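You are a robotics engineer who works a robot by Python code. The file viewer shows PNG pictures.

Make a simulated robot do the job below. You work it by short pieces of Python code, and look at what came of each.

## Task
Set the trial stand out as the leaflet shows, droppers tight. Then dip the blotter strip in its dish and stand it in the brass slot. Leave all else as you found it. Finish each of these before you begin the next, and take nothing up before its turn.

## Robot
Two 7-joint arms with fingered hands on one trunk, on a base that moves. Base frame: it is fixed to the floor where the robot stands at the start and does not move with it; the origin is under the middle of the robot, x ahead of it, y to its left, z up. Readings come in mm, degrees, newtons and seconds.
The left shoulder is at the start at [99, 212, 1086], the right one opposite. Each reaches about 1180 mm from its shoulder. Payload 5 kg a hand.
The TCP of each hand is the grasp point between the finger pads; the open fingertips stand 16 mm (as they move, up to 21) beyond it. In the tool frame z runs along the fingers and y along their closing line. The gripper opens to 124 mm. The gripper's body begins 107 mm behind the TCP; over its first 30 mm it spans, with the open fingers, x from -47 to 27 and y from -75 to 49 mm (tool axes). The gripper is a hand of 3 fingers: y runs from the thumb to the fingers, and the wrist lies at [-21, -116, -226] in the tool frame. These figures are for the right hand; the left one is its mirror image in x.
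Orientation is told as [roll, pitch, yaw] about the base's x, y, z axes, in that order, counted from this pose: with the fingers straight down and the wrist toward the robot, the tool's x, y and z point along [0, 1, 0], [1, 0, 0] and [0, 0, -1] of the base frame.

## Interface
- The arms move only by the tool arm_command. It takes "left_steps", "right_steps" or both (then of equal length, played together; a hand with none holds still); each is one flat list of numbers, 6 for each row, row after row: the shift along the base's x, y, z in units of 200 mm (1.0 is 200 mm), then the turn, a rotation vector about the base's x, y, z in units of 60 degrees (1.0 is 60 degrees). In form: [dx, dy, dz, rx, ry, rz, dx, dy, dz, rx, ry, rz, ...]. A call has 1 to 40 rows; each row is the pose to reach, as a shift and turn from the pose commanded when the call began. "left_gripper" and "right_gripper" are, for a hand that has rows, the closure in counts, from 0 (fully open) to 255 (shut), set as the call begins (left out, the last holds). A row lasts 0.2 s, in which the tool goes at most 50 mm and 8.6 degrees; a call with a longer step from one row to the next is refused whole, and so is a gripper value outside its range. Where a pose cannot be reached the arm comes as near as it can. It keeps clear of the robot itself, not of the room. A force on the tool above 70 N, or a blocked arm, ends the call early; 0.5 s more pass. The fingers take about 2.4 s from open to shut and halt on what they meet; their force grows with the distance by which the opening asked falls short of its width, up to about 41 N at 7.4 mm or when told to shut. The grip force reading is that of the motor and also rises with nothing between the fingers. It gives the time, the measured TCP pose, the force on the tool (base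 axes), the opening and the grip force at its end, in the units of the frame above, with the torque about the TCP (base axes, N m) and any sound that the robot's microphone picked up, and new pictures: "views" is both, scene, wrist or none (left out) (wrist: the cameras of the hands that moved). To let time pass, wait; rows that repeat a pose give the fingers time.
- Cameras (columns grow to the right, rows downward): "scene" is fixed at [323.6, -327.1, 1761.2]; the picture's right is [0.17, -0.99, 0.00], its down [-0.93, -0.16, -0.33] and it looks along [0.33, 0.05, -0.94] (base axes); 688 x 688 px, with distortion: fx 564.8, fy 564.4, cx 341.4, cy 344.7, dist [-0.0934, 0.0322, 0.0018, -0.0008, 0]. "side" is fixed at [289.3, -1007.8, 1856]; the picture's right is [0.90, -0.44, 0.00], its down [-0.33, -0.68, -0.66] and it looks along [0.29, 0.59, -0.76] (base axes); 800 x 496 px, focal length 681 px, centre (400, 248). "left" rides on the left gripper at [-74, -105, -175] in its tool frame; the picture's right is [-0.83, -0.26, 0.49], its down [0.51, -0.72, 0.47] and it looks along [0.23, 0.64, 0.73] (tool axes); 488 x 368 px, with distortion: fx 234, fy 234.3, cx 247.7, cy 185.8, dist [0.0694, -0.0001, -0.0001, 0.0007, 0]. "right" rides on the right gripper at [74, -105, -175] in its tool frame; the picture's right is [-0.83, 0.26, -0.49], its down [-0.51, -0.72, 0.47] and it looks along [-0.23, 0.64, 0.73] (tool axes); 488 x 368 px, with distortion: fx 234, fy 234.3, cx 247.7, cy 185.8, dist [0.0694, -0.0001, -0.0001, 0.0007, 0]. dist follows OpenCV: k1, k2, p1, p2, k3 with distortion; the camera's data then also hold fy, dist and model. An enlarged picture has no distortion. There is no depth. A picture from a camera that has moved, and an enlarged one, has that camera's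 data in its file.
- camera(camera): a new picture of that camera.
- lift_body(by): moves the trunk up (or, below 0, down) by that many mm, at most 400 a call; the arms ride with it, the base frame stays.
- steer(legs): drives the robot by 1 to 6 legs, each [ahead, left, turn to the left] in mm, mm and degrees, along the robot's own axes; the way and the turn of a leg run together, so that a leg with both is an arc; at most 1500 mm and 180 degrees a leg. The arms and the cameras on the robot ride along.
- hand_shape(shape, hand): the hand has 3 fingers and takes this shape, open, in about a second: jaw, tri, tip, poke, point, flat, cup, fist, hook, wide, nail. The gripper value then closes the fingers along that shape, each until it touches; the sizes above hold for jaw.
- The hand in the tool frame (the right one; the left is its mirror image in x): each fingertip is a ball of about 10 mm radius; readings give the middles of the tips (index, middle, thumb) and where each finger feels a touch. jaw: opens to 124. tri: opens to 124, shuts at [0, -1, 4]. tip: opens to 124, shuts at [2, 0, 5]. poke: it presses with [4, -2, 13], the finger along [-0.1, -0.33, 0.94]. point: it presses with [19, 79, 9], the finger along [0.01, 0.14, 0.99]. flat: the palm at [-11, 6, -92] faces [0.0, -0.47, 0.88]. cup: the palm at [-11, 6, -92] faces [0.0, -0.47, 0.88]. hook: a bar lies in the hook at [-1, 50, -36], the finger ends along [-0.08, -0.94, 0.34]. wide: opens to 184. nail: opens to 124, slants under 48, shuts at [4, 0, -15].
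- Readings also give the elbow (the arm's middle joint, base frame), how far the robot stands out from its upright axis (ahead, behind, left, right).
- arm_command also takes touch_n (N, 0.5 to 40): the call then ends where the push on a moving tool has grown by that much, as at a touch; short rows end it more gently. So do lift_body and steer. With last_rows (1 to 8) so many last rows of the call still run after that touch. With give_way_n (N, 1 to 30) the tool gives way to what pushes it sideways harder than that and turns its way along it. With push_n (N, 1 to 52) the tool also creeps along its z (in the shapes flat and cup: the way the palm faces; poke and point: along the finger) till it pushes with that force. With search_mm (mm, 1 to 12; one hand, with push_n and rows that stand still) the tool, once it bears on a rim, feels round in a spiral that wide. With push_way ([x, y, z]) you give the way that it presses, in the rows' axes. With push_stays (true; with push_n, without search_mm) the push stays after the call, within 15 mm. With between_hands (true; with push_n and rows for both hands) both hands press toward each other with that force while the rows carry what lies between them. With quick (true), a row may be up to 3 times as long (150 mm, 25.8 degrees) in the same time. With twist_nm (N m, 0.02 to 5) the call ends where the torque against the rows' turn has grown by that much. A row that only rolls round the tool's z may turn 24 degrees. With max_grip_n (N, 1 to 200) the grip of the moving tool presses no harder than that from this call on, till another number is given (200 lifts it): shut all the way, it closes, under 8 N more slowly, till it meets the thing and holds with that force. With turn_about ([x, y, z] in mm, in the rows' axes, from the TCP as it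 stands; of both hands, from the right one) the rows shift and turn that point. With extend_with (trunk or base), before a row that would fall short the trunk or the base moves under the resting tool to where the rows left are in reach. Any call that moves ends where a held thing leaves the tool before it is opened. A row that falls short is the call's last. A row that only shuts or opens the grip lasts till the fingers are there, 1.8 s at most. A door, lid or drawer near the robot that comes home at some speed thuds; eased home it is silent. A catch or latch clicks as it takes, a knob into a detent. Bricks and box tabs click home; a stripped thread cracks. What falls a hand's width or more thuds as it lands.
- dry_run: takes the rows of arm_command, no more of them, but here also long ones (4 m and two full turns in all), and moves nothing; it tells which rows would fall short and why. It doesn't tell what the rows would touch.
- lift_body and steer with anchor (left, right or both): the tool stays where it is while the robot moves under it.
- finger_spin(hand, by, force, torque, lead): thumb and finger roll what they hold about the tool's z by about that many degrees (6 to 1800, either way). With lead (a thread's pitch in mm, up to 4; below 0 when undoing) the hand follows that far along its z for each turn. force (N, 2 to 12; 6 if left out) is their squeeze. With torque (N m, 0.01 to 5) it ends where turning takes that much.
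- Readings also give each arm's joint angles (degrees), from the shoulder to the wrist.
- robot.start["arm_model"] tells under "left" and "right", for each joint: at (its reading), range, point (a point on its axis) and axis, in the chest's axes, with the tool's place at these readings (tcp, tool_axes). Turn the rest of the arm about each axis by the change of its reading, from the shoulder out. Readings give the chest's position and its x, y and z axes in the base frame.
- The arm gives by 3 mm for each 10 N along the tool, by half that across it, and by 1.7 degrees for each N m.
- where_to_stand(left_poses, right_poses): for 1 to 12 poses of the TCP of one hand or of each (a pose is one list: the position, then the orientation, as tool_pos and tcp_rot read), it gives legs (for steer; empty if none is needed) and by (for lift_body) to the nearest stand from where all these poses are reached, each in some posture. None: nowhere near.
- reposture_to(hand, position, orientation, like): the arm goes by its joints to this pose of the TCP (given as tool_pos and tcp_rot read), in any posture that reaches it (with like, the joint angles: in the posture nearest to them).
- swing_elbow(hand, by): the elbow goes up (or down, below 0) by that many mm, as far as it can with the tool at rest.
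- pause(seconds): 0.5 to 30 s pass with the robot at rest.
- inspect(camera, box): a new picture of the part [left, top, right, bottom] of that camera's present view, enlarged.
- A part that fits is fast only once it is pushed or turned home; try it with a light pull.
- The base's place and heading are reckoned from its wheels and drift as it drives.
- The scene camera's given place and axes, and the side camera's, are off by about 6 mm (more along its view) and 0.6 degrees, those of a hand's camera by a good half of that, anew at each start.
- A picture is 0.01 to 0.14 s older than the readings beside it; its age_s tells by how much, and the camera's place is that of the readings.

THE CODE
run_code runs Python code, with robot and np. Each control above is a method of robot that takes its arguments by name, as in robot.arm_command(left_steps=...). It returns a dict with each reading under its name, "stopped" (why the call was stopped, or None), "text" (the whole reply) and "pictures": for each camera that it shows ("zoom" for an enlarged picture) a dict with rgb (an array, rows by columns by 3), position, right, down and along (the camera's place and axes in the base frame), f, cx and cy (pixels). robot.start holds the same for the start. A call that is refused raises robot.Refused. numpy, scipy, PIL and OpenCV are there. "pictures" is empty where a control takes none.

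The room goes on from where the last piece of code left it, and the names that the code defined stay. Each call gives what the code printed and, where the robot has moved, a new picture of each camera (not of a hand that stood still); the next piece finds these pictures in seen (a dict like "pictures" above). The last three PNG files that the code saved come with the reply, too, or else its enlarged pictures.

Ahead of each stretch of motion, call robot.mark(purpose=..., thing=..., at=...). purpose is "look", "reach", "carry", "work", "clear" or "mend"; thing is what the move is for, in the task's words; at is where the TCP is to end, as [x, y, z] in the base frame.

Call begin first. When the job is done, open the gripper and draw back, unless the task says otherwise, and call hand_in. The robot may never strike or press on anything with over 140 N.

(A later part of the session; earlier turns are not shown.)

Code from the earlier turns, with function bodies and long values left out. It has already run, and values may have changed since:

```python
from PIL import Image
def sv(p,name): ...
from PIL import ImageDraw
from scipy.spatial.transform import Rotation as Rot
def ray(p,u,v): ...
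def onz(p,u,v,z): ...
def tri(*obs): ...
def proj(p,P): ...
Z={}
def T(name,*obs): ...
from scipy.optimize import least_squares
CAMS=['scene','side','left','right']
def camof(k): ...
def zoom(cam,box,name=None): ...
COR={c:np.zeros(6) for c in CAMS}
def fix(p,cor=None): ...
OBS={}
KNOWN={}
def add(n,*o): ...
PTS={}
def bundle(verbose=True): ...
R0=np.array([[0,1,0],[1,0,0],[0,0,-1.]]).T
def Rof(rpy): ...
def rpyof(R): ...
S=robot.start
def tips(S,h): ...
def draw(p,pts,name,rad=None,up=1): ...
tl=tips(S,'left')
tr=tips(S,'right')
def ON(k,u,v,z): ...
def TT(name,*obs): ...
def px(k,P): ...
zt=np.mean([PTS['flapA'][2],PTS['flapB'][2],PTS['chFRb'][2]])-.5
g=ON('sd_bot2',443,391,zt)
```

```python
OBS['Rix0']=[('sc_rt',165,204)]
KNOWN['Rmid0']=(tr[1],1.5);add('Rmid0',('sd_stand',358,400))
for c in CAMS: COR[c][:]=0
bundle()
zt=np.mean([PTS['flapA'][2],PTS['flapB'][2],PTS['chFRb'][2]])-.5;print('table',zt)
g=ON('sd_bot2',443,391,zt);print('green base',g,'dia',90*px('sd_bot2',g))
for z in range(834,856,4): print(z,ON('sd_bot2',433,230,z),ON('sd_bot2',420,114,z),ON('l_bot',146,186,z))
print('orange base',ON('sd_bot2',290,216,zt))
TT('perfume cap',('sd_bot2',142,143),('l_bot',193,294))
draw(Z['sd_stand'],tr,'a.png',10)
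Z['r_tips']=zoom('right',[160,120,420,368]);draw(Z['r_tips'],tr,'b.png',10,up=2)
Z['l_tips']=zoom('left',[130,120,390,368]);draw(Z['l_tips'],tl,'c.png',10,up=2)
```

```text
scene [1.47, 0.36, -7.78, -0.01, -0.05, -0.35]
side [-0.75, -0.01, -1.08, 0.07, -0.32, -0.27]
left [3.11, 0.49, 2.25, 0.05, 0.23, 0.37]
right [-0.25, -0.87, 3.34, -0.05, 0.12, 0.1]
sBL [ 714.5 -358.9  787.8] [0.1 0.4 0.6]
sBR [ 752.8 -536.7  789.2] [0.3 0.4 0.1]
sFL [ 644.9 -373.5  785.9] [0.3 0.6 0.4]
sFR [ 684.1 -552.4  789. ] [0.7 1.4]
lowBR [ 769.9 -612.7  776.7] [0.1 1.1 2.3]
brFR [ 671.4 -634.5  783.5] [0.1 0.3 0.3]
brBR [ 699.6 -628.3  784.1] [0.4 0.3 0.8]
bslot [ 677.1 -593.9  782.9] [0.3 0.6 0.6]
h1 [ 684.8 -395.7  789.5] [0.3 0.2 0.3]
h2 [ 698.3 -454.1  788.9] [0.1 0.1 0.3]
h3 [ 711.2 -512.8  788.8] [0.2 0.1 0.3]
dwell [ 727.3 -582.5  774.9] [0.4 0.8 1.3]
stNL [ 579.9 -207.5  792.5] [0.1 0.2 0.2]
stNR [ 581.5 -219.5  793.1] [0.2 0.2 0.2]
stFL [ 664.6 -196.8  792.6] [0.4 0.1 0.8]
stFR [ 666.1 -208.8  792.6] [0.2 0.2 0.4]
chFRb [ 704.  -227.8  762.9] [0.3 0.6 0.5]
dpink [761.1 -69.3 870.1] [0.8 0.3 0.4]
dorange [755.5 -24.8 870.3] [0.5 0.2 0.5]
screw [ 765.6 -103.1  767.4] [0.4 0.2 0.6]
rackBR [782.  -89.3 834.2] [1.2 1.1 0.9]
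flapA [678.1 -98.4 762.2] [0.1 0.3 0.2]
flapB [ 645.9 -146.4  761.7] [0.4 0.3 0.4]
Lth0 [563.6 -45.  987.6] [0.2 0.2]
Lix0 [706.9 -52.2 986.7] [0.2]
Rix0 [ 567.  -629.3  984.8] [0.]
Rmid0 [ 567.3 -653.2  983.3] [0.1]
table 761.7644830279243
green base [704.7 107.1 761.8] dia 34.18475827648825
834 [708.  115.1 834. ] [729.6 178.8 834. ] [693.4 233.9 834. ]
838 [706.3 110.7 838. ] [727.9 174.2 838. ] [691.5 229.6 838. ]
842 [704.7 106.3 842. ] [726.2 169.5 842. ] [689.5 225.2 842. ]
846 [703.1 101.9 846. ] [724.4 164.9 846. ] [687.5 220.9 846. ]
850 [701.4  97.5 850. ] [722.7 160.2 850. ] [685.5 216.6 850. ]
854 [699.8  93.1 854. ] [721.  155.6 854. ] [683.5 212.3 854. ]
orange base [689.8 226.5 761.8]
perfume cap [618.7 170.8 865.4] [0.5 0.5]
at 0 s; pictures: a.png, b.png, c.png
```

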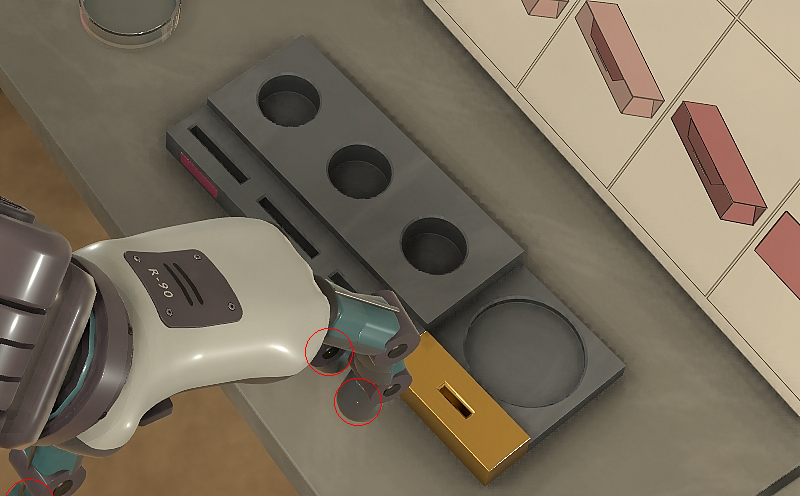

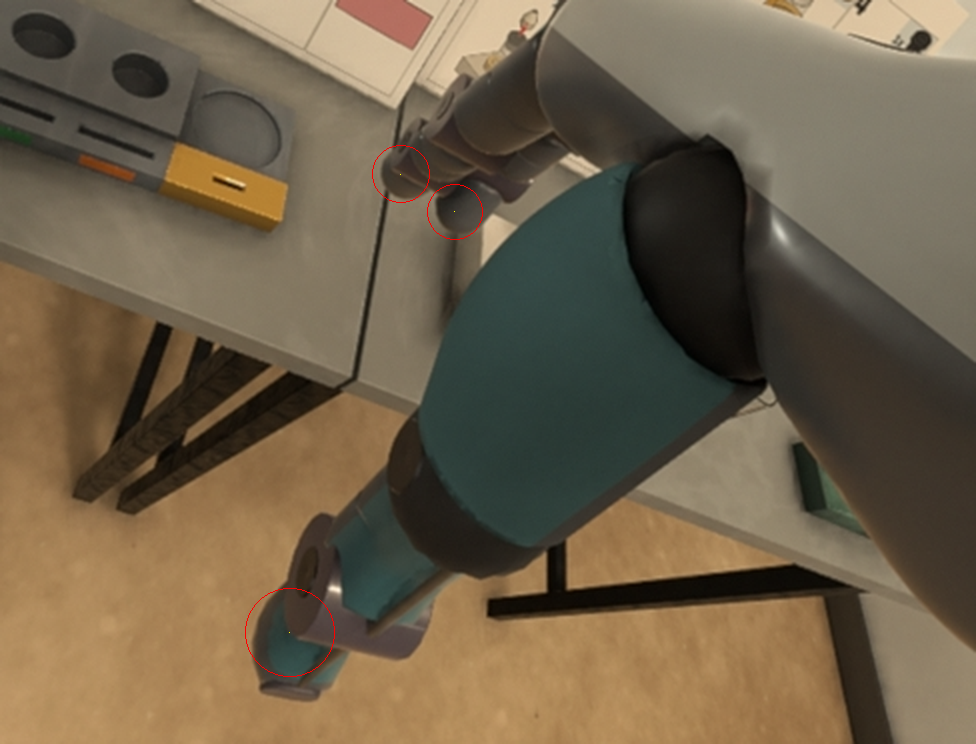

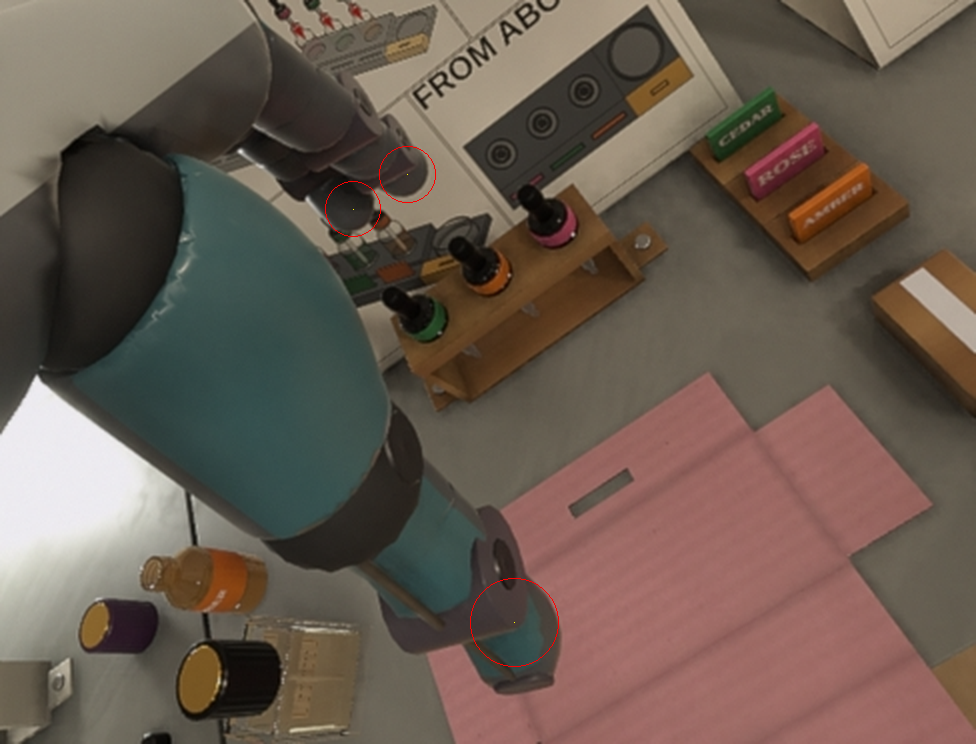

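```python
Z['sc_st1']=zoom('scene',[388,310,468,390],'a.png')
Z['sc_st2']=zoom('scene',[462,308,542,388],'b.png')
Z['sd_st1']=zoom('side',[405,310,495,370],'c.png')
Z['sc_0']=dict(S['pictures']['scene'],cam='scene');Z['sd_0']=dict(S['pictures']['side'],cam='side')
TT('trial TL',('sc_0',73,113),('sd_0',413,25))
TT('trial TR',('sc_0',318,118),('sd_0',535,124))
TT('trial BR',('sc_rack',596,346),('sd_dish',609,186))
print('trial BL',ON('sd_bot2',470,178,762))
TT('carton TL',('sc_leaf',44,49),('sd_0',541,150))
TT('carton BL',('sc_leaf',28,416),('sd_dish',633,297))
TT('carton BR',('sc_leaf',542,437),('sd_0',612,430))
for u,v in [(60,394),(260,402),(400,409),(570,417)]: print('edge',ON('sc_0',u,v,762))
print('edge',ON('sc_dish',0,670,762),ON('sc_dish',500,687,762),ON('sc_stand',0,587,762),ON('sc_stand',687,617,762))
```

```text
trial TL [ 909.7  233.7 1026.4] [0.4 0.4]
trial TR [ 969.  -177.7 1020.4] [1.8 1.8]
trial BR [ 814.9 -198.1  764.9] [0. 0.]
trial BL [763.2 216.9 762. ]
carton TL [ 936.7 -250.6 1026.8] [1.5 1.5]
carton BL [ 788.7 -269.6  767.3] [0.4 0.4]
carton BR [ 840.1 -685.4  774. ] [1.2 1.2]
edge [481.9 231.7 762. ]
edge [ 533.3 -142.4  762. ]
edge [ 564.4 -396.1  762. ]
edge [ 602.1 -707.7  762. ]
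edge [ 536.4 -160.3  762. ] [ 557.4 -311.7  762. ] [ 562.7 -368.6  762. ] [ 600.4 -661.   762. ]
at 0 s; pictures: a.png, b.png, c.png
```

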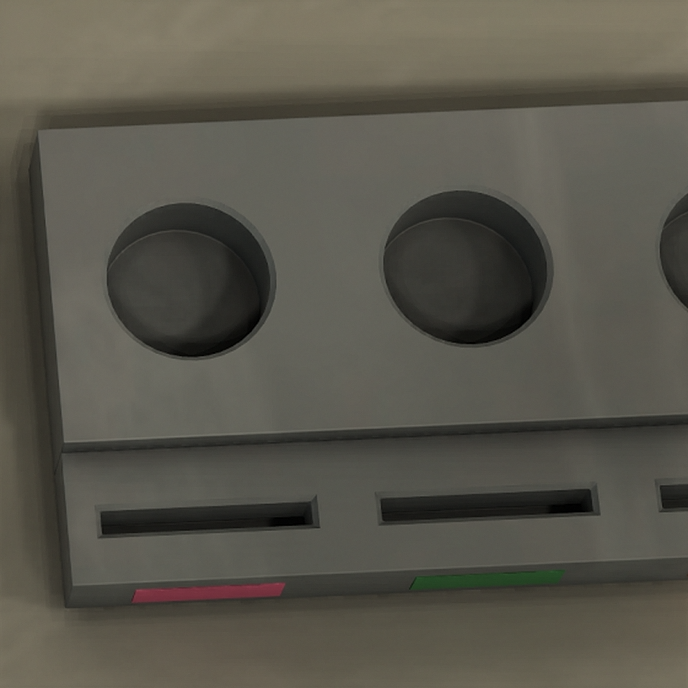

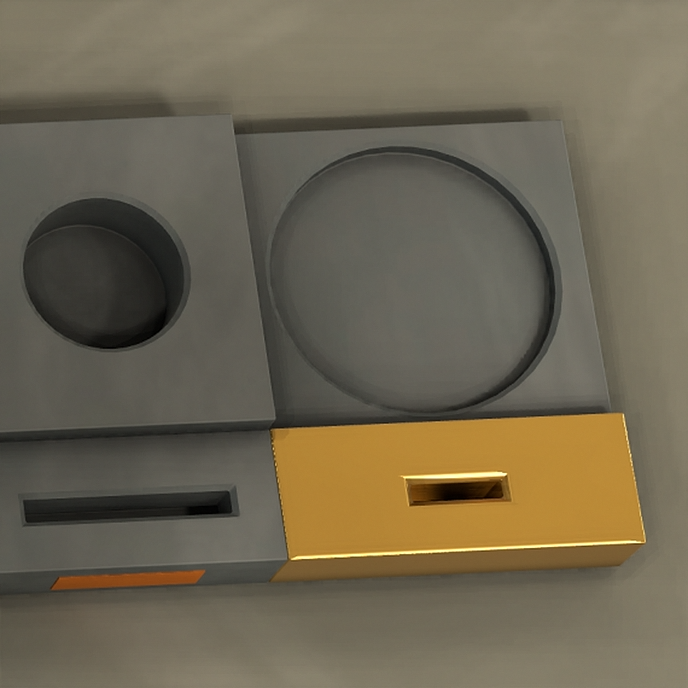

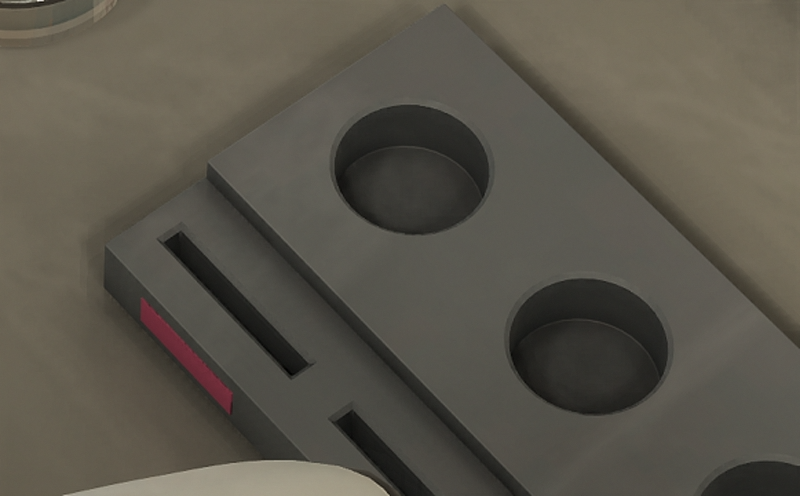

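```python
add('sBL',('sc_st1',39,129.5),('sd_st1',445,4))
add('sFL',('sc_st1',63,442),('sd_st1',207,163))
add('h1',('sc_st1',191,279),('sd_st1',412.5,168))
add('h2',('sc_st1',466,267),('sd_st1',589,344))
add('h3',('sc_st2',107,272))
add('ledgeFL',('sc_st1',71,585),('sd_st1',104,248),('r_stand',20,170))
add('baseFL',('sc_st1',65,607),('sd_st1',104,286))
add('s1a',('sc_st1',95,505.5),('sd_st1',180,223))
add('s1b',('sc_st1',98,538),('sd_st1',156,239.5))
add('s1c',('sc_st1',316.5,495),('sd_st1',315,364))
add('s1d',('sc_st1',319.5,527.5),('sd_st1',291,379.5))
add('s2a',('sc_st1',374,492),('sd_st1',352,403))
add('s2b',('sc_st1',378,524),('sd_st1',329,419.5))
add('sBR',('sc_st2',232,114.5));add('sFR',('sc_st2',275,419));add('lowBR',('sc_st2',562,121))
add('brFR',('sc_st2',646,543));add('brBR',('sc_st2',624,413));add('bslot',('sc_st2',457,489));add('dwell',('sc_st2',414,279))
bundle(False)
e1=PTS['sBR']-PTS['sBL']+PTS['h3']-PTS['h1'];e1[2]=0;e1/=np.linalg.norm(e1);e2=np.array([-e1[1],e1[0],0]);print(e1*100,e2*100,np.degrees(np.arctan2(e2[1],e2[0])))
def st(P): d=np.array(P)-PTS['h2']; return np.array([d@e1,d@e2,P[2]])
for n in ['sBL','sBR','sFL','sFR','h1','h2','h3','lowBR','brFR','brBR','bslot','dwell','ledgeFL','baseFL','s1a','s1b','s1c','s1d','s2a','s2b']: print(n,PTS[n],st(PTS[n]))
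print('well dia',170*px('sc_st1',PTS['h1']),164*px('sd_st1',PTS['h1']),'dishwell',296*px('sc_st2',PTS['dwell']))
for u,v in [(401,476),(405,506),(508,472),(512,502)]: print(st(ON('sc_st2',u,v,PTS['bslot'][2])))
for z in range(764,780,2): print(z,st(ON('sd_st1',411,206,z)))
d=TT('dish rim',('sc_dish',455,403),('sd_dish',373,406));print('dish dia',198*px('sc_dish',d),129*px('sd_dish',d))
print(robot.where_to_stand(left_poses=[[726,170,815,0,0,-30],[711,-513,825,0,0,-40],[761,-69,850,0,0,-30]],right_poses=[[685,-396,810,90,-70,0]]))
```

```text
[ 21.6 -97.6   0. ] [97.6 21.6  0. ] 12.471806446643154
sBL [ 714.1 -358.6  788.3] [-89.6  36.  788.3]
sBR [ 753.1 -536.7  789.2] [ 92.6  35.7 789.2]
sFL [ 644.4 -373.6  786.9] [-90.1 -35.2 786.9]
sFR [ 683.9 -552.1  789. ] [ 92.8 -35.2 789. ]
h1 [ 685.1 -395.7  789.1] [-59.7  -0.3 789.1]
h2 [ 698.3 -453.9  788.9] [  0.    0.  788.9]
h3 [ 711.3 -512.7  788.9] [ 60.2   0.1 788.9]
lowBR [ 770.  -612.6  776.8] [170.4  35.7 776.8]
brFR [ 671.3 -634.6  783.8] [170.5 -65.4 783.8]
brBR [ 699.9 -628.2  784.1] [170.5 -36.1 784.1]
bslot [ 677.  -593.8  782.9] [132.  -51.  782.9]
dwell [ 727.  -582.7  775.5] [131.9   0.3 775.5]
ledgeFL [ 615.1 -380.2  780.9] [-89.9 -65.3 780.9]
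baseFL [ 614.9 -380.4  765.2] [-89.8 -65.5 765.2]
s1a [ 633.  -382.7  782.6] [-83.7 -48.4 782.6]
s1b [ 626.  -384.3  782.6] [-83.6 -55.5 782.6]
s1c [ 643.3 -429.   782.7] [-36.2 -48.3 782.7]
s1d [ 636.3 -430.5  783.1] [-36.3 -55.4 783.1]
s2a [ 646.3 -441.1  782. ] [-23.7 -48.  782. ]
s2b [ 639.5 -442.8  782.2] [-23.6 -55.  782.2]
well dia 36.66649077321081 37.27027617386457 dishwell 65.94563379655877
[120.2 -47.5 782.9]
[120.1 -54.4 782.9]
[143.6 -47.7 782.9]
[143.5 -54.5 782.9]
764 [-63.7   4.8 764. ]
766 [-62.8   3.9 766. ]
768 [-61.9   2.9 768. ]
770 [-60.9   1.9 770. ]
772 [-60.   1. 772.]
774 [-59.   0. 774.]
776 [-58.1  -0.9 776. ]
778 [-57.1  -1.9 778. ]
dish rim [ 638.9 -283.6  780.5] [0. 0.]
dish dia 61.05228107619459 61.38502614953778
{'stopped': None, 'text': 'legs: [[75.0, -75.0, 0.0]]\nby: 0.0', 'legs': [[75.0, -75.0, 0.0]], 'by': 0.0, 'pictures': {}}
at 0 s; pictures: scene, side
```

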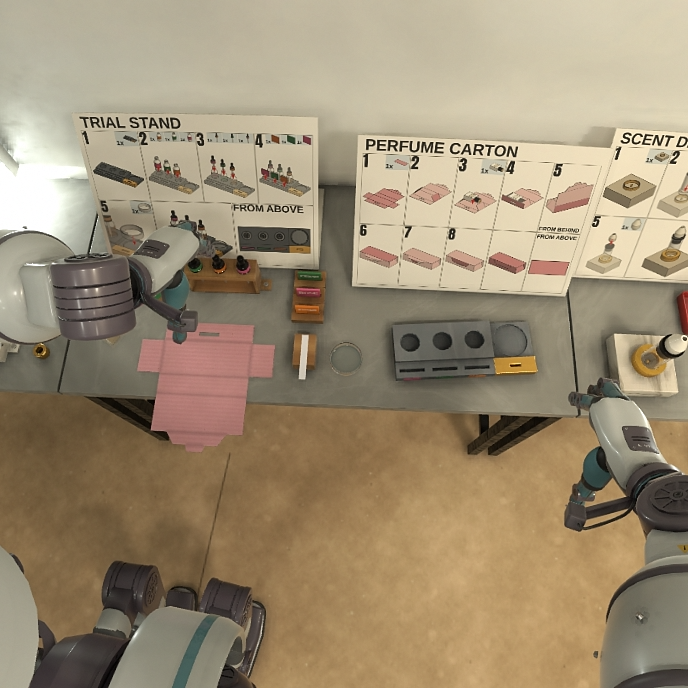

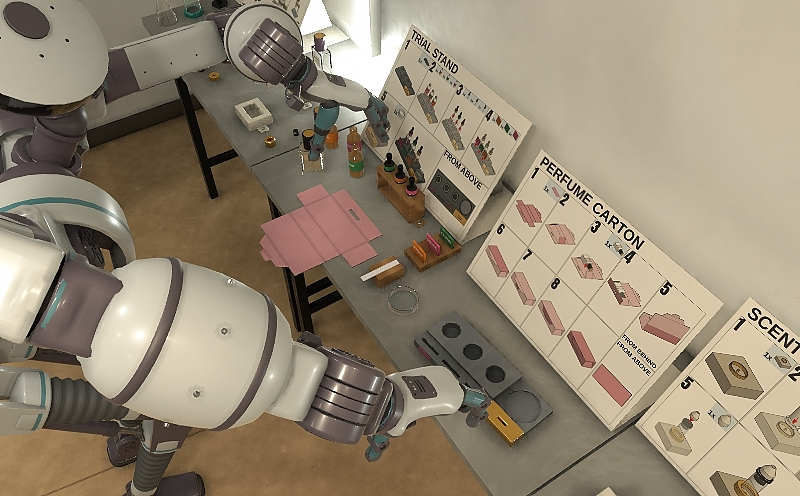

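```python
from scipy.spatial.transform import Slerp
ST=dict(S)
def upd(r):
    for k,v in r.items():
        if k not in('pictures',): ST[k]=v
    return r
def cur(h): return np.array(ST[h+'_tool_pos'],float),Rof(ST[h+'_tcp_rot'])
def asR(o): o=np.array(o,float); return o if o.shape==(3,3) else Rof(o)
def rows_of(h,poses):
    p0,Ra=cur(h);out=[]
    for p,R in poses:
        out+=list((np.array(p,float)-p0)/200)+list(Rot.from_matrix(asR(R)@Ra.T).as_rotvec(degrees=True)/60)
    return [float(x) for x in out]
def dry(h,poses):
    return robot.dry_run(**{h+'_steps':rows_of(h,poses)})
for yaw in (-20,-40,-60):
    print('yaw',yaw)
    r=dry('left',[([726,170,900],[0,0,yaw]),([726,170,815],[0,0,yaw]),([726,170,900],[0,0,yaw]),([685,-396,900],[0,0,yaw]),([685,-396,825],[0,0,yaw]),([711,-513,825],[0,0,yaw]),([711,-513,950],[0,0,yaw])]);print(r['text'])
print(r.keys())
```

```text
yaw -20
left hand would fall short: row 6, 7 (row 6: joint 2 at its end (1 is at the shoulder); short by 9.0 mm and 0.0 degrees; no clear posture reaches the last pose from here; it does with the base 100.0 mm ahead and 0.0 to the left; it does with the tool turned by [-5.0, -14.0, 0.0] degrees about the base axes; with extend_with the robot looks for a place from which the rows are in reach)
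left fingertips at the last pose, as now bent (base frame): [[775.0, -546.0, 947.0], [784.0, -523.0, 945.0], [644.0, -489.0, 948.0]]
yaw -40
every row is in reach
left fingertips at the last pose, as now bent (base frame): [[760.0, -566.0, 947.0], [777.0, -548.0, 945.0], [656.0, -467.0, 948.0]]
yaw -60
every row is in reach
left fingertips at the last pose, as now bent (base frame): [[739.0, -579.0, 947.0], [761.0, -568.0, 945.0], [675.0, -451.0, 948.0]]
dict_keys(['stopped', 'text', 'every row is in reach', 'left fingertips at the last pose, as now bent (base frame)', 'pictures'])
at 0 s; pictures: scene, side
```

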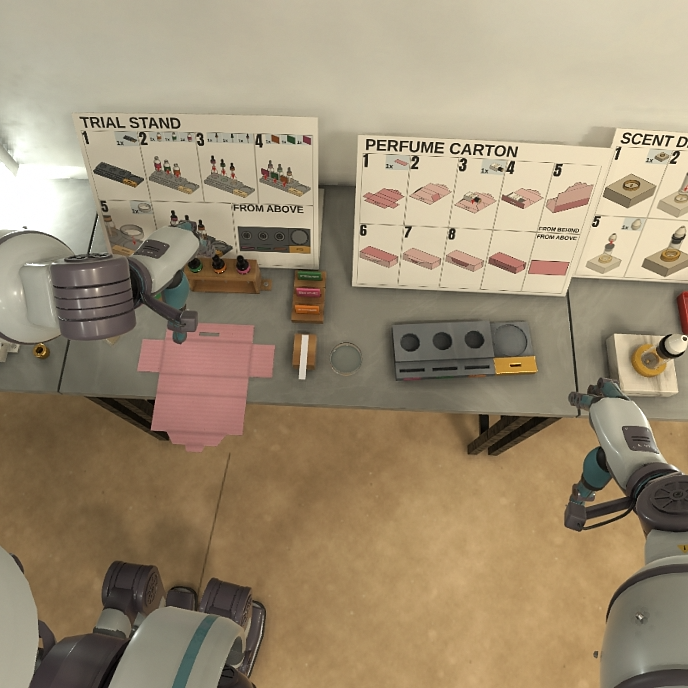

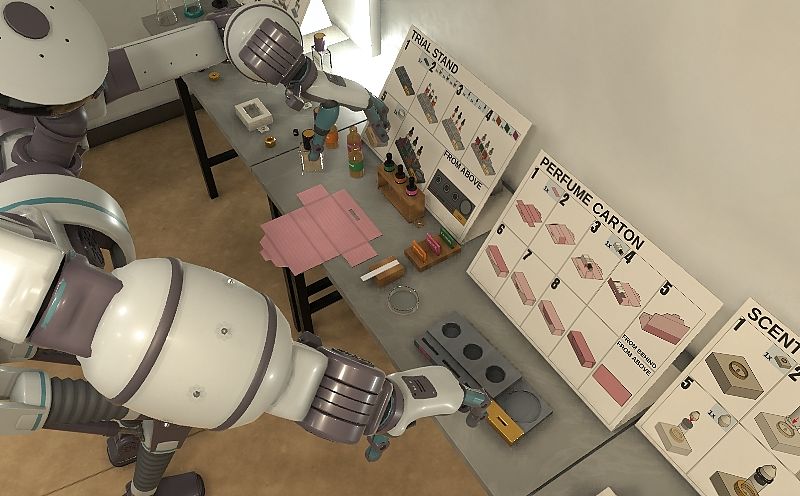

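```python
def Rzy(z,y):
    z=np.array(z,float);z/=np.linalg.norm(z);y=np.array(y,float);y-=z*(y@z);y/=np.linalg.norm(y)
    return np.array([np.cross(y,z),y,z]).T
def hold_R(psi,al):
    a,b=np.radians([psi,al]);return Rzy([np.cos(a)*np.cos(b),np.sin(a)*np.cos(b),-np.sin(b)],[np.sin(a),-np.cos(a),0])
H=[PTS['h1'].copy(),PTS['h2'].copy(),PTS['h3'].copy()]
def first(t): return t.split('\n')[0]
for al in (15,35,50):
    R=hold_R(12.5,al)
    ps=[([560,-450,880],R)]+[(np.r_[h[:2],812],R) for h in H]
    print('hold',al,first(dry('right',ps)['text']))
for pitch in (0,-25):
    ps=[([720,-195,880],[0,pitch,7]),([720,-195,795],[0,pitch,7]),([806,-185,795],[0,pitch,7]),([720,-195,880],[0,pitch,7]),([635,-407,795],[0,pitch,12]),([661,-524,795],[0,pitch,12])]
    print('cards',pitch,first(dry('right',ps)['text']))
for yaw in (-40,45,90):
    ps=[([639,-284,880],[0,0,yaw]),([639,-284,775],[0,0,yaw]),([727,-583,790],[0,0,yaw])]
    print('dish',yaw,first(dry('right',ps)['text']))
ps=[([560,-215,900],[0,-45,7]),([540,-219,793],[0,-90,7]),([590,-213,793],[0,-90,7]),([600,-300,900],[0,-60,7]),([727,-583,860],[0,0,12]),([677,-594,840],[0,0,12])]
print('strip',first(dry('right',ps)['text']))
for yaw in (-40,-60,-80):
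    ps=[([761,-69,930],[0,0,-30]),([761,-69,845],[0,0,-30]),([761,-69,930],[0,0,-30]),([711,-513,930],[0,0,yaw]),([711,-513,845],[0,0,yaw])]
    print('drop',yaw,first(dry('left',ps)['text']))
```

```text
hold 15 right hand would fall short: row 1, 2, 3, 4 (row 1: joint 4 at its end (1 is at the shoulder); short by 53.0 mm and 24.0 degrees; another posture of the arm reaches the last pose; with extend_with the robot looks for a place from which the rows are in reach)
hold 35 right hand would fall short: row 1, 2 (row 1: joint 4 at its end (1 is at the shoulder); short by 63.0 mm and 25.0 degrees; another posture of the arm reaches the last pose; with extend_with the robot looks for a place from which the rows are in reach)
hold 50 right hand would fall short: row 1, 2 (row 1: joint 4 at its end (1 is at the shoulder); short by 53.0 mm and 20.0 degrees; another posture of the arm reaches the last pose; with extend_with the robot looks for a place from which the rows are in reach)
cards 0 right hand would fall short: row 1, 2, 3 (row 1: joint 2, 7 at its end (1 is at the shoulder); short by 301.0 mm and 5.0 degrees; another posture of the arm reaches the last pose; with extend_with the robot looks for a place from which the rows are in reach)
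cards -25 every row is in reach
dish -40 right hand would fall short: row 1, 2, 3 (row 1: joint 2, 7 at its end (1 is at the shoulder); short by 312.0 mm and 32.0 degrees; another posture of the arm reaches the last pose; with extend_with the robot looks for a place from which the rows are in reach)
dish 45 every row is in reach
dish 90 every row is in reach
strip right hand would fall short: row 1, 2, 3, 4, 5 (row 1: joint 4 at its end (1 is at the shoulder); short by 228.0 mm and 24.0 degrees; another posture of the arm reaches the last pose; with extend_with the robot looks for a place from which the rows are in reach)
drop -40 every row is in reach
drop -60 every row is in reach
drop -80 every row is in reach
at 0 s; pictures: scene, side
```

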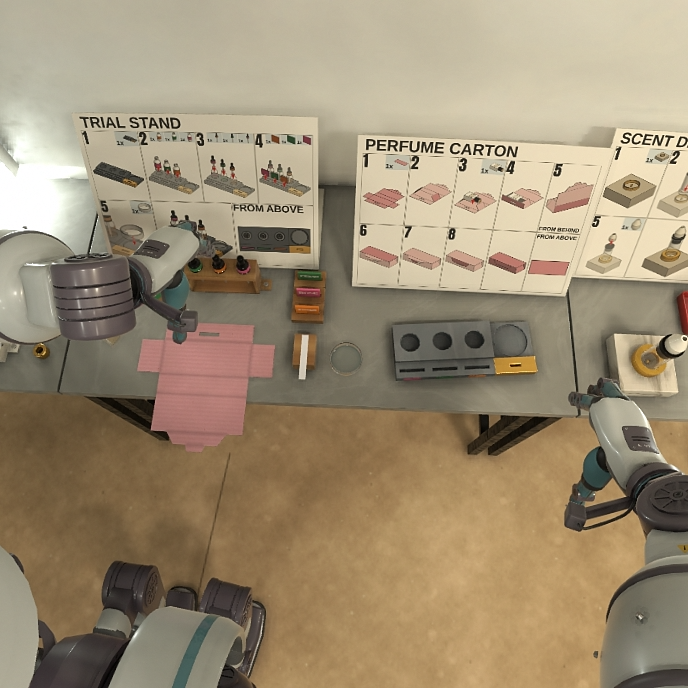

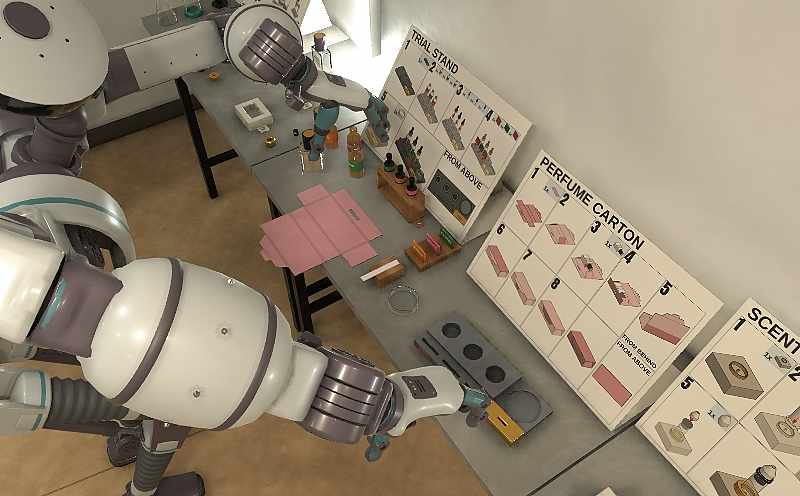

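```python
AM=S['arm_model']
def fk(h,q,chest=None,full=False):
    m=AM[h];cp=np.array(ST['chest position'],float) if chest is None else chest[0];CA=np.array(ST['chest axes'],float).T if chest is None else chest[1]
    R=np.eye(3);t=np.zeros(3);pts=[];ax=[]
    for i in range(7):
        a=np.array(m['axis'][i]);a/=np.linalg.norm(a);p=np.array(m['point'][i])
        pts.append(cp+CA@(R@p+t));ax.append(CA@R@a)
        Ri=Rot.from_rotvec(a*np.radians(q[i]-m['at'][i])).as_matrix()
        t=t+R@(p-Ri@p);R=R@Ri
    P=cp+CA@(R@np.array(m['tcp'])+t);RR=CA@R@np.array(m['tool_axes']).T
    return (P,RR,np.array(pts),np.array(ax)) if full else (P,RR)
def ik(h,p,R,q0,chest=None,it=60):
    rg=np.array(AM[h]['range']);q=np.array(q0,float)
    for _ in range(it):
        P,RR,pts,ax=fk(h,q,chest,True)
        e=np.r_[(p-P)/300,Rot.from_matrix(R@RR.T).as_rotvec()]
        if np.linalg.norm(e)<1e-3: return q
        J=np.vstack([np.cross(ax,P-pts).T/300,ax.T])
        for rep in range(2):
            dq=np.degrees(J.T@np.linalg.solve(J@J.T+1e-3*np.eye(6),e))
            lim=((q<=rg[:,0]+1e-6)&(dq<0))|((q>=rg[:,1]-1e-6)&(dq>0));J=J*(~lim)
        dq*=min(1,20/max(1e-9,np.abs(dq).max()));q=np.clip(q+dq,rg[:,0],rg[:,1])
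    return None
def margin(h,q): rg=np.array(AM[h]['range']);return np.minimum(q-rg[:,0],rg[:,1]-q).min()
rng=np.random.default_rng(0)
def sols(h,p,o,n=25,chest=None,show=4):
    rg=np.array(AM[h]['range']);out=[]
    for _ in range(n):
        q=ik(h,np.array(p,float),asR(o),rng.uniform(rg[:,0]*.8,rg[:,1]*.8),chest,40)
        if q is not None: out.append(q)
    out.sort(key=lambda q:-margin(h,q))
    for q in out[:show]: print('  ',np.round(q),'m',round(margin(h,q)),'elbow',fk(h,q,chest,True)[2][3].round())
    if not out: print('   none')
    return out
print(fk('left',S['left_joint angles'],full=True)[2],fk('right',S['right_joint angles'],full=True)[2])
for nm,h,p,o in [('R hold h1','right',np.r_[H[0][:2],812],hold_R(12.5,30)),('R hold h1 out','right',[610,-412,855],hold_R(12.5,30)),('R hold h3','right',np.r_[H[2][:2],812],hold_R(12.5,30)),('R card','right',[720,-195,795],[0,0,7]),('R slot','right',[635,-407,795],[0,0,12]),('R strip','right',[590,-213,793],[0,-90,7]),('L strip','left',[590,-213,793],[0,-90,7]),('L card','left',[720,-195,795],[0,0,7]),('L slot3','left',[661,-524,795],[0,-20,12]),('L brass','left',[677,-594,840],[0,0,12])]:
    print(nm);sols(h,p,o)
```

```text
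[[  99.8  127.4 1086.5]
 [  99.8  211.2 1086.5]
 [ 229.3  268.7 1063.3]
 [ 546.8  373.8 1023.8]
 [ 563.   243.7 1087.3]
 [ 521.9  -24.6 1215.9]
 [ 554.9  -24.5 1171.9]] [[  99.8 -128.5 1086.5]
 [  99.8 -212.2 1086.5]
 [  79.5 -291.1 1204.7]
 [  58.3 -497.3 1470.1]
 [ 166.5 -567.9 1402.6]
 [ 380.7 -659.2 1213. ]
 [ 413.8 -659.2 1169.1]]
R hold h1
   [ 40.  -5.  21. 135. -10. -70.  72.] m 9 elbow [ 162. -182.  612.]
   [ 37.   4.  16. 135. -10. -72.  82.] m 9 elbow [ 138. -253.  610.]
   [ -20.  116.   20.  135.    4.  -82. -163.] m 9 elbow [ 300. -638. 1179.]
   [ 42. -10.  24. 135. -10. -69.  66.] m 9 elbow [ 178. -141.  618.]
R hold h1 out
   none
R hold h3
   [ 41.  10.  28. 126.   3. -68.  76.] m 18 elbow [ 173. -309.  622.]
   [ 50.  -4.  37. 126.   2. -69.  57.] m 18 elbow [ 240. -202.  628.]
   [ 42.   9.  28. 126.   3. -68.  75.] m 18 elbow [ 176. -304.  622.]
   [ 26.  51.   8. 126.   3. -66. 126.] m 18 elbow [  83. -586.  786.]
R card
   [-36. 125.  60. 122.  53. -55.  74.] m 22 elbow [ 388. -589. 1160.]
   [ 80.  48. -42. 122.  42. -87.  44.] m 22 elbow [ 350. -554.  862.]
   [ 78.  47. -39. 122.  41. -88.  43.] m 22 elbow [ 349. -548.  851.]
   [ 143.   56. -119.  122.   53.  -56.   73.] m 22 elbow [ 387. -591. 1153.]
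R slot
   [ 41.  75.  -5. 124.  63. -65.  25.] m 20 elbow [ 147. -673.  960.]
   [-43.  93.  69. 124.  65. -49.  34.] m 20 elbow [ 157. -689. 1085.]
   [ 144.   87. -117.  124. -115.   49. -146.] m 20 elbow [ 158. -688. 1088.]
   [ 12. 127.  -8. 124.  48. -16.  73.] m 20 elbow [ 247. -597. 1333.]
R strip
   [  15.   37.  -19.  125. -124.  -45.  140.] m 19 elbow [  -7. -494.  713.]
   [  27.   53.  -38.  125. -110.  -62.  130.] m 19 elbow [  78. -580.  779.]
   [ 10.  13.  -1. 125.  13.  29.  -3.] m 19 elbow [ -70. -318.  650.]
   [ 12.  28. -11. 125.  42.  37. -29.] m 19 elbow [ -42. -428.  682.]
L strip
   [ 41.  -2. -61.  99.  59.  66. -88.] m 21 elbow [156. 167. 612.]
   [ 71.   6. -92.  99.  87.  98. -98.] m 17 elbow [375. 223. 694.]
   [ 28. -11. -48.  99.  39.  53. -75.] m 12 elbow [ 59.  97. 622.]
   [ 26. -12. -46.  99.  35.  51. -73.] m 11 elbow [ 45.  84. 627.]
L card
   [  99.    6.  -69.  100. -155.  108. -102.] m 7 elbow [531. 225. 877.]
   [  88.    0.  -58.  100.   12. -112.   66.] m 3 elbow [490. 185. 809.]
   [  77.   -8.  -45.  100.   -6. -112.   50.] m 3 elbow [429. 117. 750.]
   [  82.   -4.  -51.  100.    2. -113.   57.] m 2 elbow [459. 151. 774.]
L slot3
   none
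L brass
   none
at 0 s; pictures: none, as the robot has not moved
```

```python
def path(h,wps,v=40,w=7,rad=35,ease=True,start=None):
    p0,Ra=start or cur(h)
    P=[p0]+[np.array(a,float) for a,_ in wps];RS=[Ra]
    for _,o in wps: RS.append(RS[-1] if o is None else asR(o))
    def seg(i,t):
        return P[i]+(P[i+1]-P[i])*t, Rot.from_rotvec(Rot.from_matrix(RS[i+1]@RS[i].T).as_rotvec()*t).as_matrix()@RS[i]
    def mix(a,b,t): return a[0]+(b[0]-a[0])*t, Rot.from_rotvec(Rot.from_matrix(b[1]@a[1].T).as_rotvec()*t).as_matrix()@a[1]
    n=len(wps);L=[max(1e-6,np.linalg.norm(P[i+1]-P[i])) for i in range(n)]
    rads=rad if np.ndim(rad) else [rad]*n
    D=[]
    for i in range(n):
        ta=0 if i==0 else min(.5,rads[i-1]/L[i]);tb=1 if i==n-1 else 1-min(.5,rads[i]/L[i])
        D+=[seg(i,t) for t in np.linspace(ta,tb,20)]
        if i<n-1:
            a=seg(i,tb);c=seg(i+1,min(.5,rads[i]/L[i+1]));b=(P[i+1],RS[i+1])
            D+=[mix(mix(a,b,t),mix(b,c,t),t) for t in np.linspace(0,1,12)[1:-1]]
    ds=[max(np.linalg.norm(b[0]-a[0])/v,np.degrees(Rot.from_matrix(b[1]@a[1].T).magnitude())/w,1e-9) for a,b in zip(D,D[1:])]
    s=np.r_[0,np.cumsum(ds)];Tt=s[-1]
    N=max(1,int(np.ceil(Tt)))
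    def prof(N):
        x=np.ones(N)
        if ease: 
            for i in range(N): x[i]=min(1,(i+1)/2.5,(N-i)/3.2)
        return x
    while prof(N).sum()<Tt: N+=1
    x=prof(N);ss=np.cumsum(x)/x.sum()*Tt;out=[]
    for t in ss:
        i=min(len(ds)-1,max(0,np.searchsorted(s,t)-1));out.append(mix(D[i],D[i+1],min(1,(t-s[i])/ds[i])))
    return out
def rep(r,hs=('left','right')):
    print('t',r.get('clock'),'stopped:',r.get('stopped'))
    for h in hs:
        if h+'_tool_pos' in r:
            print(h,r[h+'_tool_pos'],r[h+'_tcp_rot'],'F',r[h+'_wrist_force'],'T',r[h+'_torque'],'gap',r[h+'_finger_gap'],'gf',r[h+'_finger_force'],'\n   tips',r.get(h+'_fingertips'),'q',r.get(h+'_joint angles'))
    std=('_tool_pos','_tcp_rot','_wrist_force','_torque','_finger_gap','_finger_force','_shape','_fingertips','_joint angles','_elbow','clock','trunk travel','robot x','stands out','chest ')
    for l in r['text'].split('\n'):
        if not any(k in l.split(':')[0] for k in std): print('  >',l)
def run(h,poses,grip=None,hold=0,**kw):
    poses=list(poses)+[poses[-1]]*hold
    a={h+'_steps':rows_of(h,poses)}
    if grip is not None: a[h+'_gripper']=int(grip)
    r=upd(robot.arm_command(**a,**kw));rep(r,(h,));return r
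def go(h,wps,grip=None,hold=0,v=40,w=7,rad=35,ease=True,**kw):
    return run(h,path(h,wps,v,w,rad,ease),grip,hold,**kw)
BOT={'pink':np.array([726.2,169.5]),'green':np.array([704.7,106.5]),'orange':np.array([689.5,225.5])}
OFF=np.array([3.7,1.3,0])
def tcp_for(xy,z,o,off): return np.r_[xy[:2],z]-asR(o)@off
o=[0,0,-15]
tgt=tcp_for(BOT['pink'],885,o,OFF)
ps=path('left',[(tgt+[-10,-25,40],[0,0,-13]),(tgt,o)])
print(len(ps),first(dry('left',ps+[(tgt-[0,0,77],o)])['text']))
robot.mark(purpose='reach',thing='pink bottle',at=tcp_for(BOT['pink'],808,o,OFF).tolist())
r=run('left',ps,grip=135)
```

```text
9 every row is in reach
t 2.4 stopped: None
left [724.5, 165.6, 884.6] [0.1, -0.2, -15.0] F [1.2, -0.8, 0.2] T [-0.01, -0.01, 0.01] gap 58.3 gf 0.2 
   tips [[-8.6, 39.4, 5.2], [14.8, 39.0, 4.6], [-0.2, -39.6, 3.4]] q [110.1, 55.2, -67.3, 120.7, 59.2, -77.4, 48.2]
  > left joints allow a turn about the tool's z of: [210.0, -120.0]
at 2 s; pictures: scene, left, side
```

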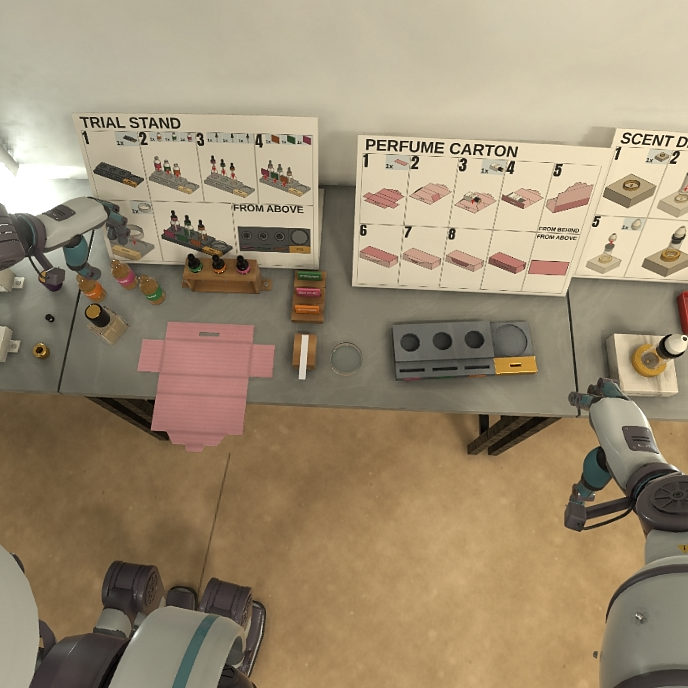

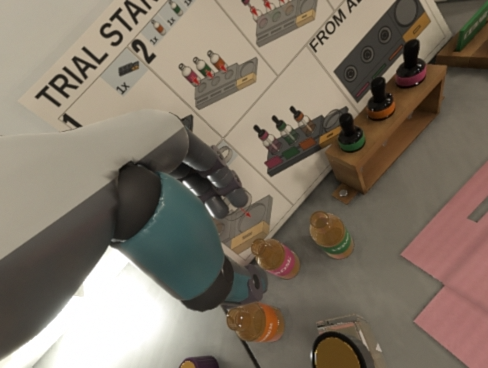

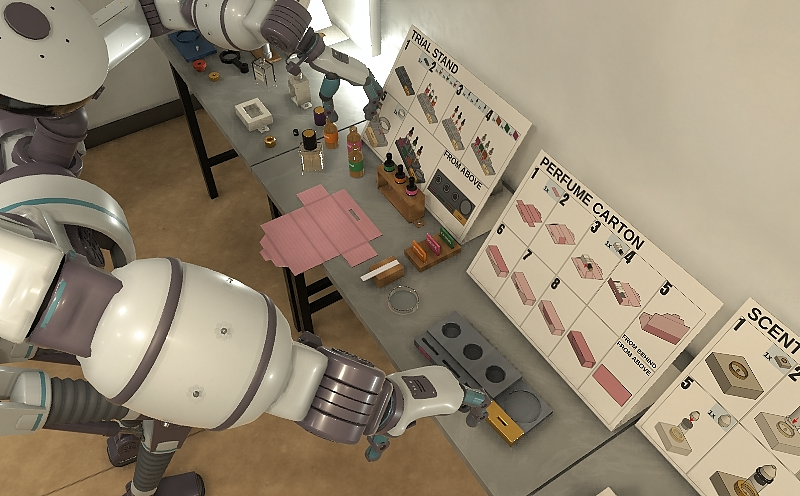

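```python
Z['sc_b1']=zoom('scene',[60,215,185,340],'a.png')
Z['l_b1']=zoom('left',[200,195,380,350]);Image.fromarray(Z['l_b1']['rgb']).resize((976,736),Image.LANCZOS).save('b.png')
Z['sc_l5']=zoom('scene',[100,170,240,310],'c.png')
```

```text
at 2 s; pictures: a.png, b.png, c.png
```

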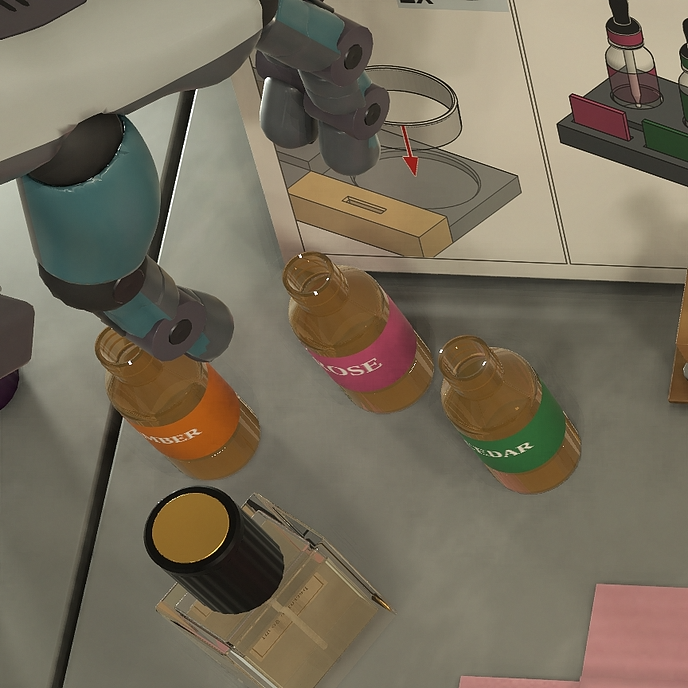

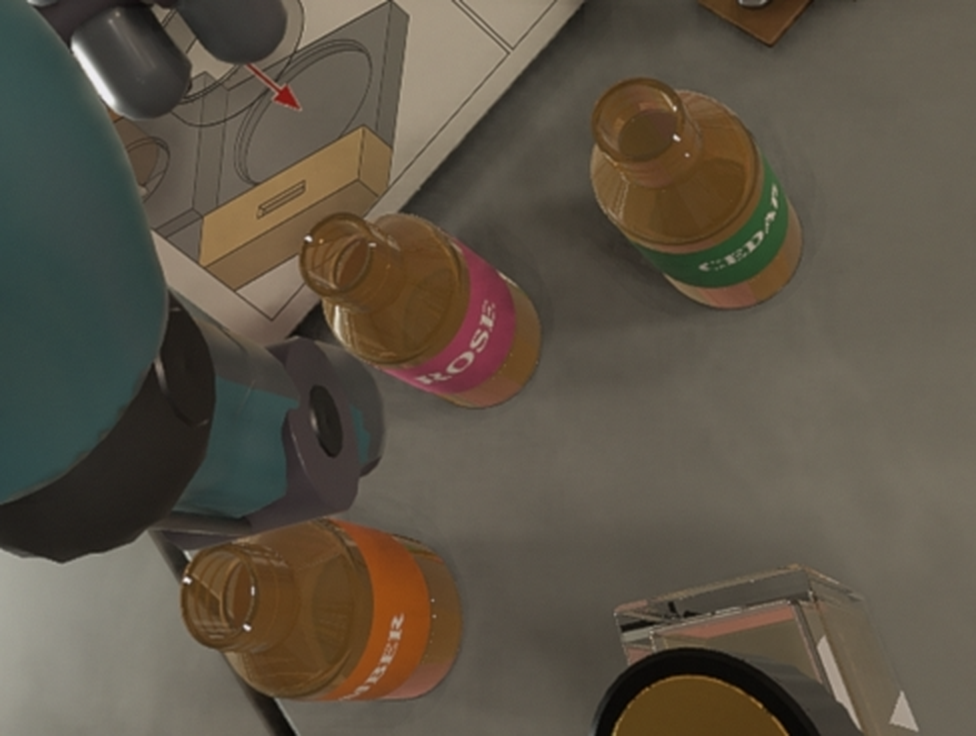

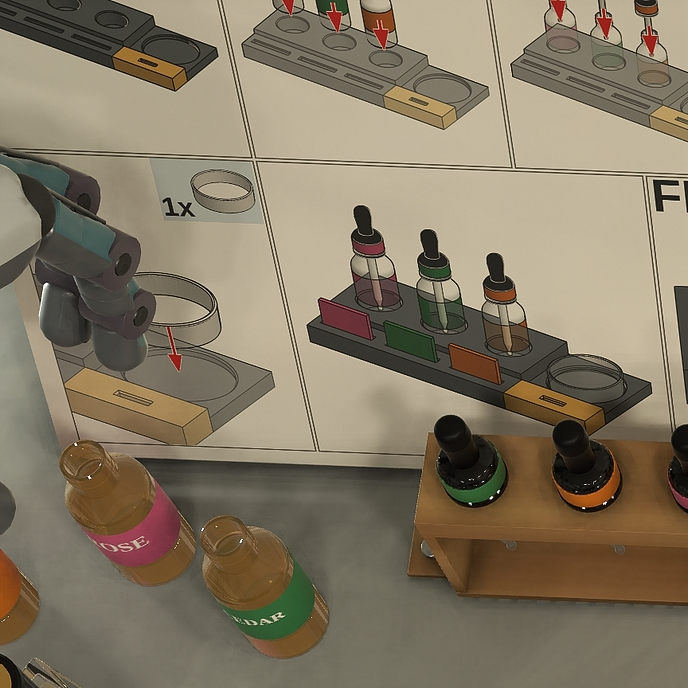

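```python
add('mpink',('sd_bot2',420,114),('sc_b1',308.5,273),('l_b1',338/2,254/2))
add('mgreen',('sd_bot2',433,230),('sc_b1',464,356),('l_b1',638/2,120/2))
add('morange',('l_bot',146,186),('sc_b1',120,346),('l_b1',219/2,597/2))
add('perf',('sd_bot2',142,143),('l_bot',193,294),('sc_b1',190,528))
add('dgreen',('sd_drop',340.5,83),('l_drop',82,204),('sc_l5',450,431))
add('dorange',('sc_l5',569,436))
tl=tips(ST,'left')
KNOWN['Lix1']=(tl[0],1.5);add('Lix1',('sc_b1',350,147))
KNOWN['Lmd1']=(tl[1],1.5);add('Lmd1',('sc_b1',289,121),('l_b1',143/2,72/2))
KNOWN['Lth1']=(tl[2],1.5);add('Lth1',('sc_b1',200,328))
bundle()
draw(Z['sc_b1'],tl,'a.png',10)
Z['sd_f1']=zoom('side',[300,40,400,150]);draw(Z['sd_f1'],tl,'b.png',10)
```

```text
scene [3.02, 0.48, -7.43, 0.01, -0.1, -0.14]
side [-1.97, 0.14, -0.3, 0.06, -0.22, -0.11]
left [5.84, 1.85, 3.31, 0.38, -0.02, 0.41]
right [-0.04, -0.46, 3.26, -0.11, 0.13, 0.2]
sBL [ 714.5 -359.4  787.8] [0.3 1.  0.4 0.1 0.3]
sBR [ 752.9 -537.5  788.7] [0.1 0.6 0.2 0.4]
sFL [ 644.8 -374.2  786.5] [0.4 0.3 0.6 0.2 0.3]
sFR [ 683.6 -552.8  788.6] [0.5 1.8 0.1]
lowBR [ 769.5 -613.5  776.2] [0.2 1.1 2.4 0.1]
brFR [ 670.7 -635.1  783.4] [0.4 0.2 0.3 0.2]
brBR [ 699.4 -628.9  783.6] [0.1 0.4 0.9 0.3]
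bslot [ 676.6 -594.4  782.4] [0.3 0.7 0.6 0.1]
h1 [ 685.3 -396.4  788.7] [0.4 0.1 0.7 0.  0.2]
h2 [ 698.3 -454.7  788.4] [0.2 0.2 0.3 0.2 0.1]
h3 [ 711.2 -513.5  788.5] [0.1 0.2 0.4 0.2]
dwell [ 726.7 -583.4  774.9] [0.1 0.9 1.3 0.2]
stNL [ 580.9 -207.7  791.8] [0.1 0.1 0.1]
stNR [ 582.5 -219.7  792.2] [0.1 0.2 0.1]
stFL [ 665.6 -197.4  792. ] [0.4 0.1 0.7]
stFR [ 667.1 -209.3  791.9] [0.1 0.1 0.3]
chFRb [ 705.  -228.4  762. ] [0.4 0.6 0.5]
dpink [762.5 -70.1 869.1] [1.1 0.2 0.9]
dorange [757.1 -25.6 869.2] [0.5 0.1 0.3 0.1]
screw [ 767.  -103.9  766.8] [0.4 0.3 0.7]
rackBR [783.4 -90.3 833.4] [1.  1.2 1.1]
flapA [679.4 -99.  761.7] [0.2 0.3 0.3]
flapB [ 647.1 -146.9  761.2] [0.5 0.3 0.6]
Lth0 [565.  -45.6 987.4] [0.4 0.2]
Lix0 [708.2 -53.1 986.3] [0.1]
Rix0 [ 566.3 -629.7  984.6] [0.1]
Rmid0 [ 566.9 -653.4  983.1] [0.1]
ledgeFL [ 615.4 -380.7  780.4] [0.1 0.2 0.2]
baseFL [ 615.2 -380.9  764.8] [0.1 0.1]
s1a [ 633.3 -383.2  782.2] [0.1 0.1]
s1b [ 626.3 -384.8  782.2] [0. 0.]
s1c [ 643.5 -429.6  782.3] [0.1 0.1]
s1d [ 636.5 -431.   782.7] [0.1 0.1]
s2a [ 646.4 -441.7  781.6] [0.2 0.2]
s2b [ 639.6 -443.3  781.8] [0. 0.]
mpink [728.  166.8 843. ] [0.3 0.2 0.2]
mgreen [706.  103.9 842.8] [0.1 0.3 0.5]
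morange [690.8 223.3 842.1] [0.3 0.6 0.8]
perf [617.9 160.5 873.2] [0.3 0.3 0.5]
dgreen [751.7  19.6 868.3] [0.1 0.2 0.1]
Lix1 [760.5 147.4 879.8] [0.]
Lmd1 [766.2 170.  882. ] [0.5 0.9]
Lth1 [685.7 175.8 880.9] [0.1]
at 2 s; pictures: a.png, b.png
```

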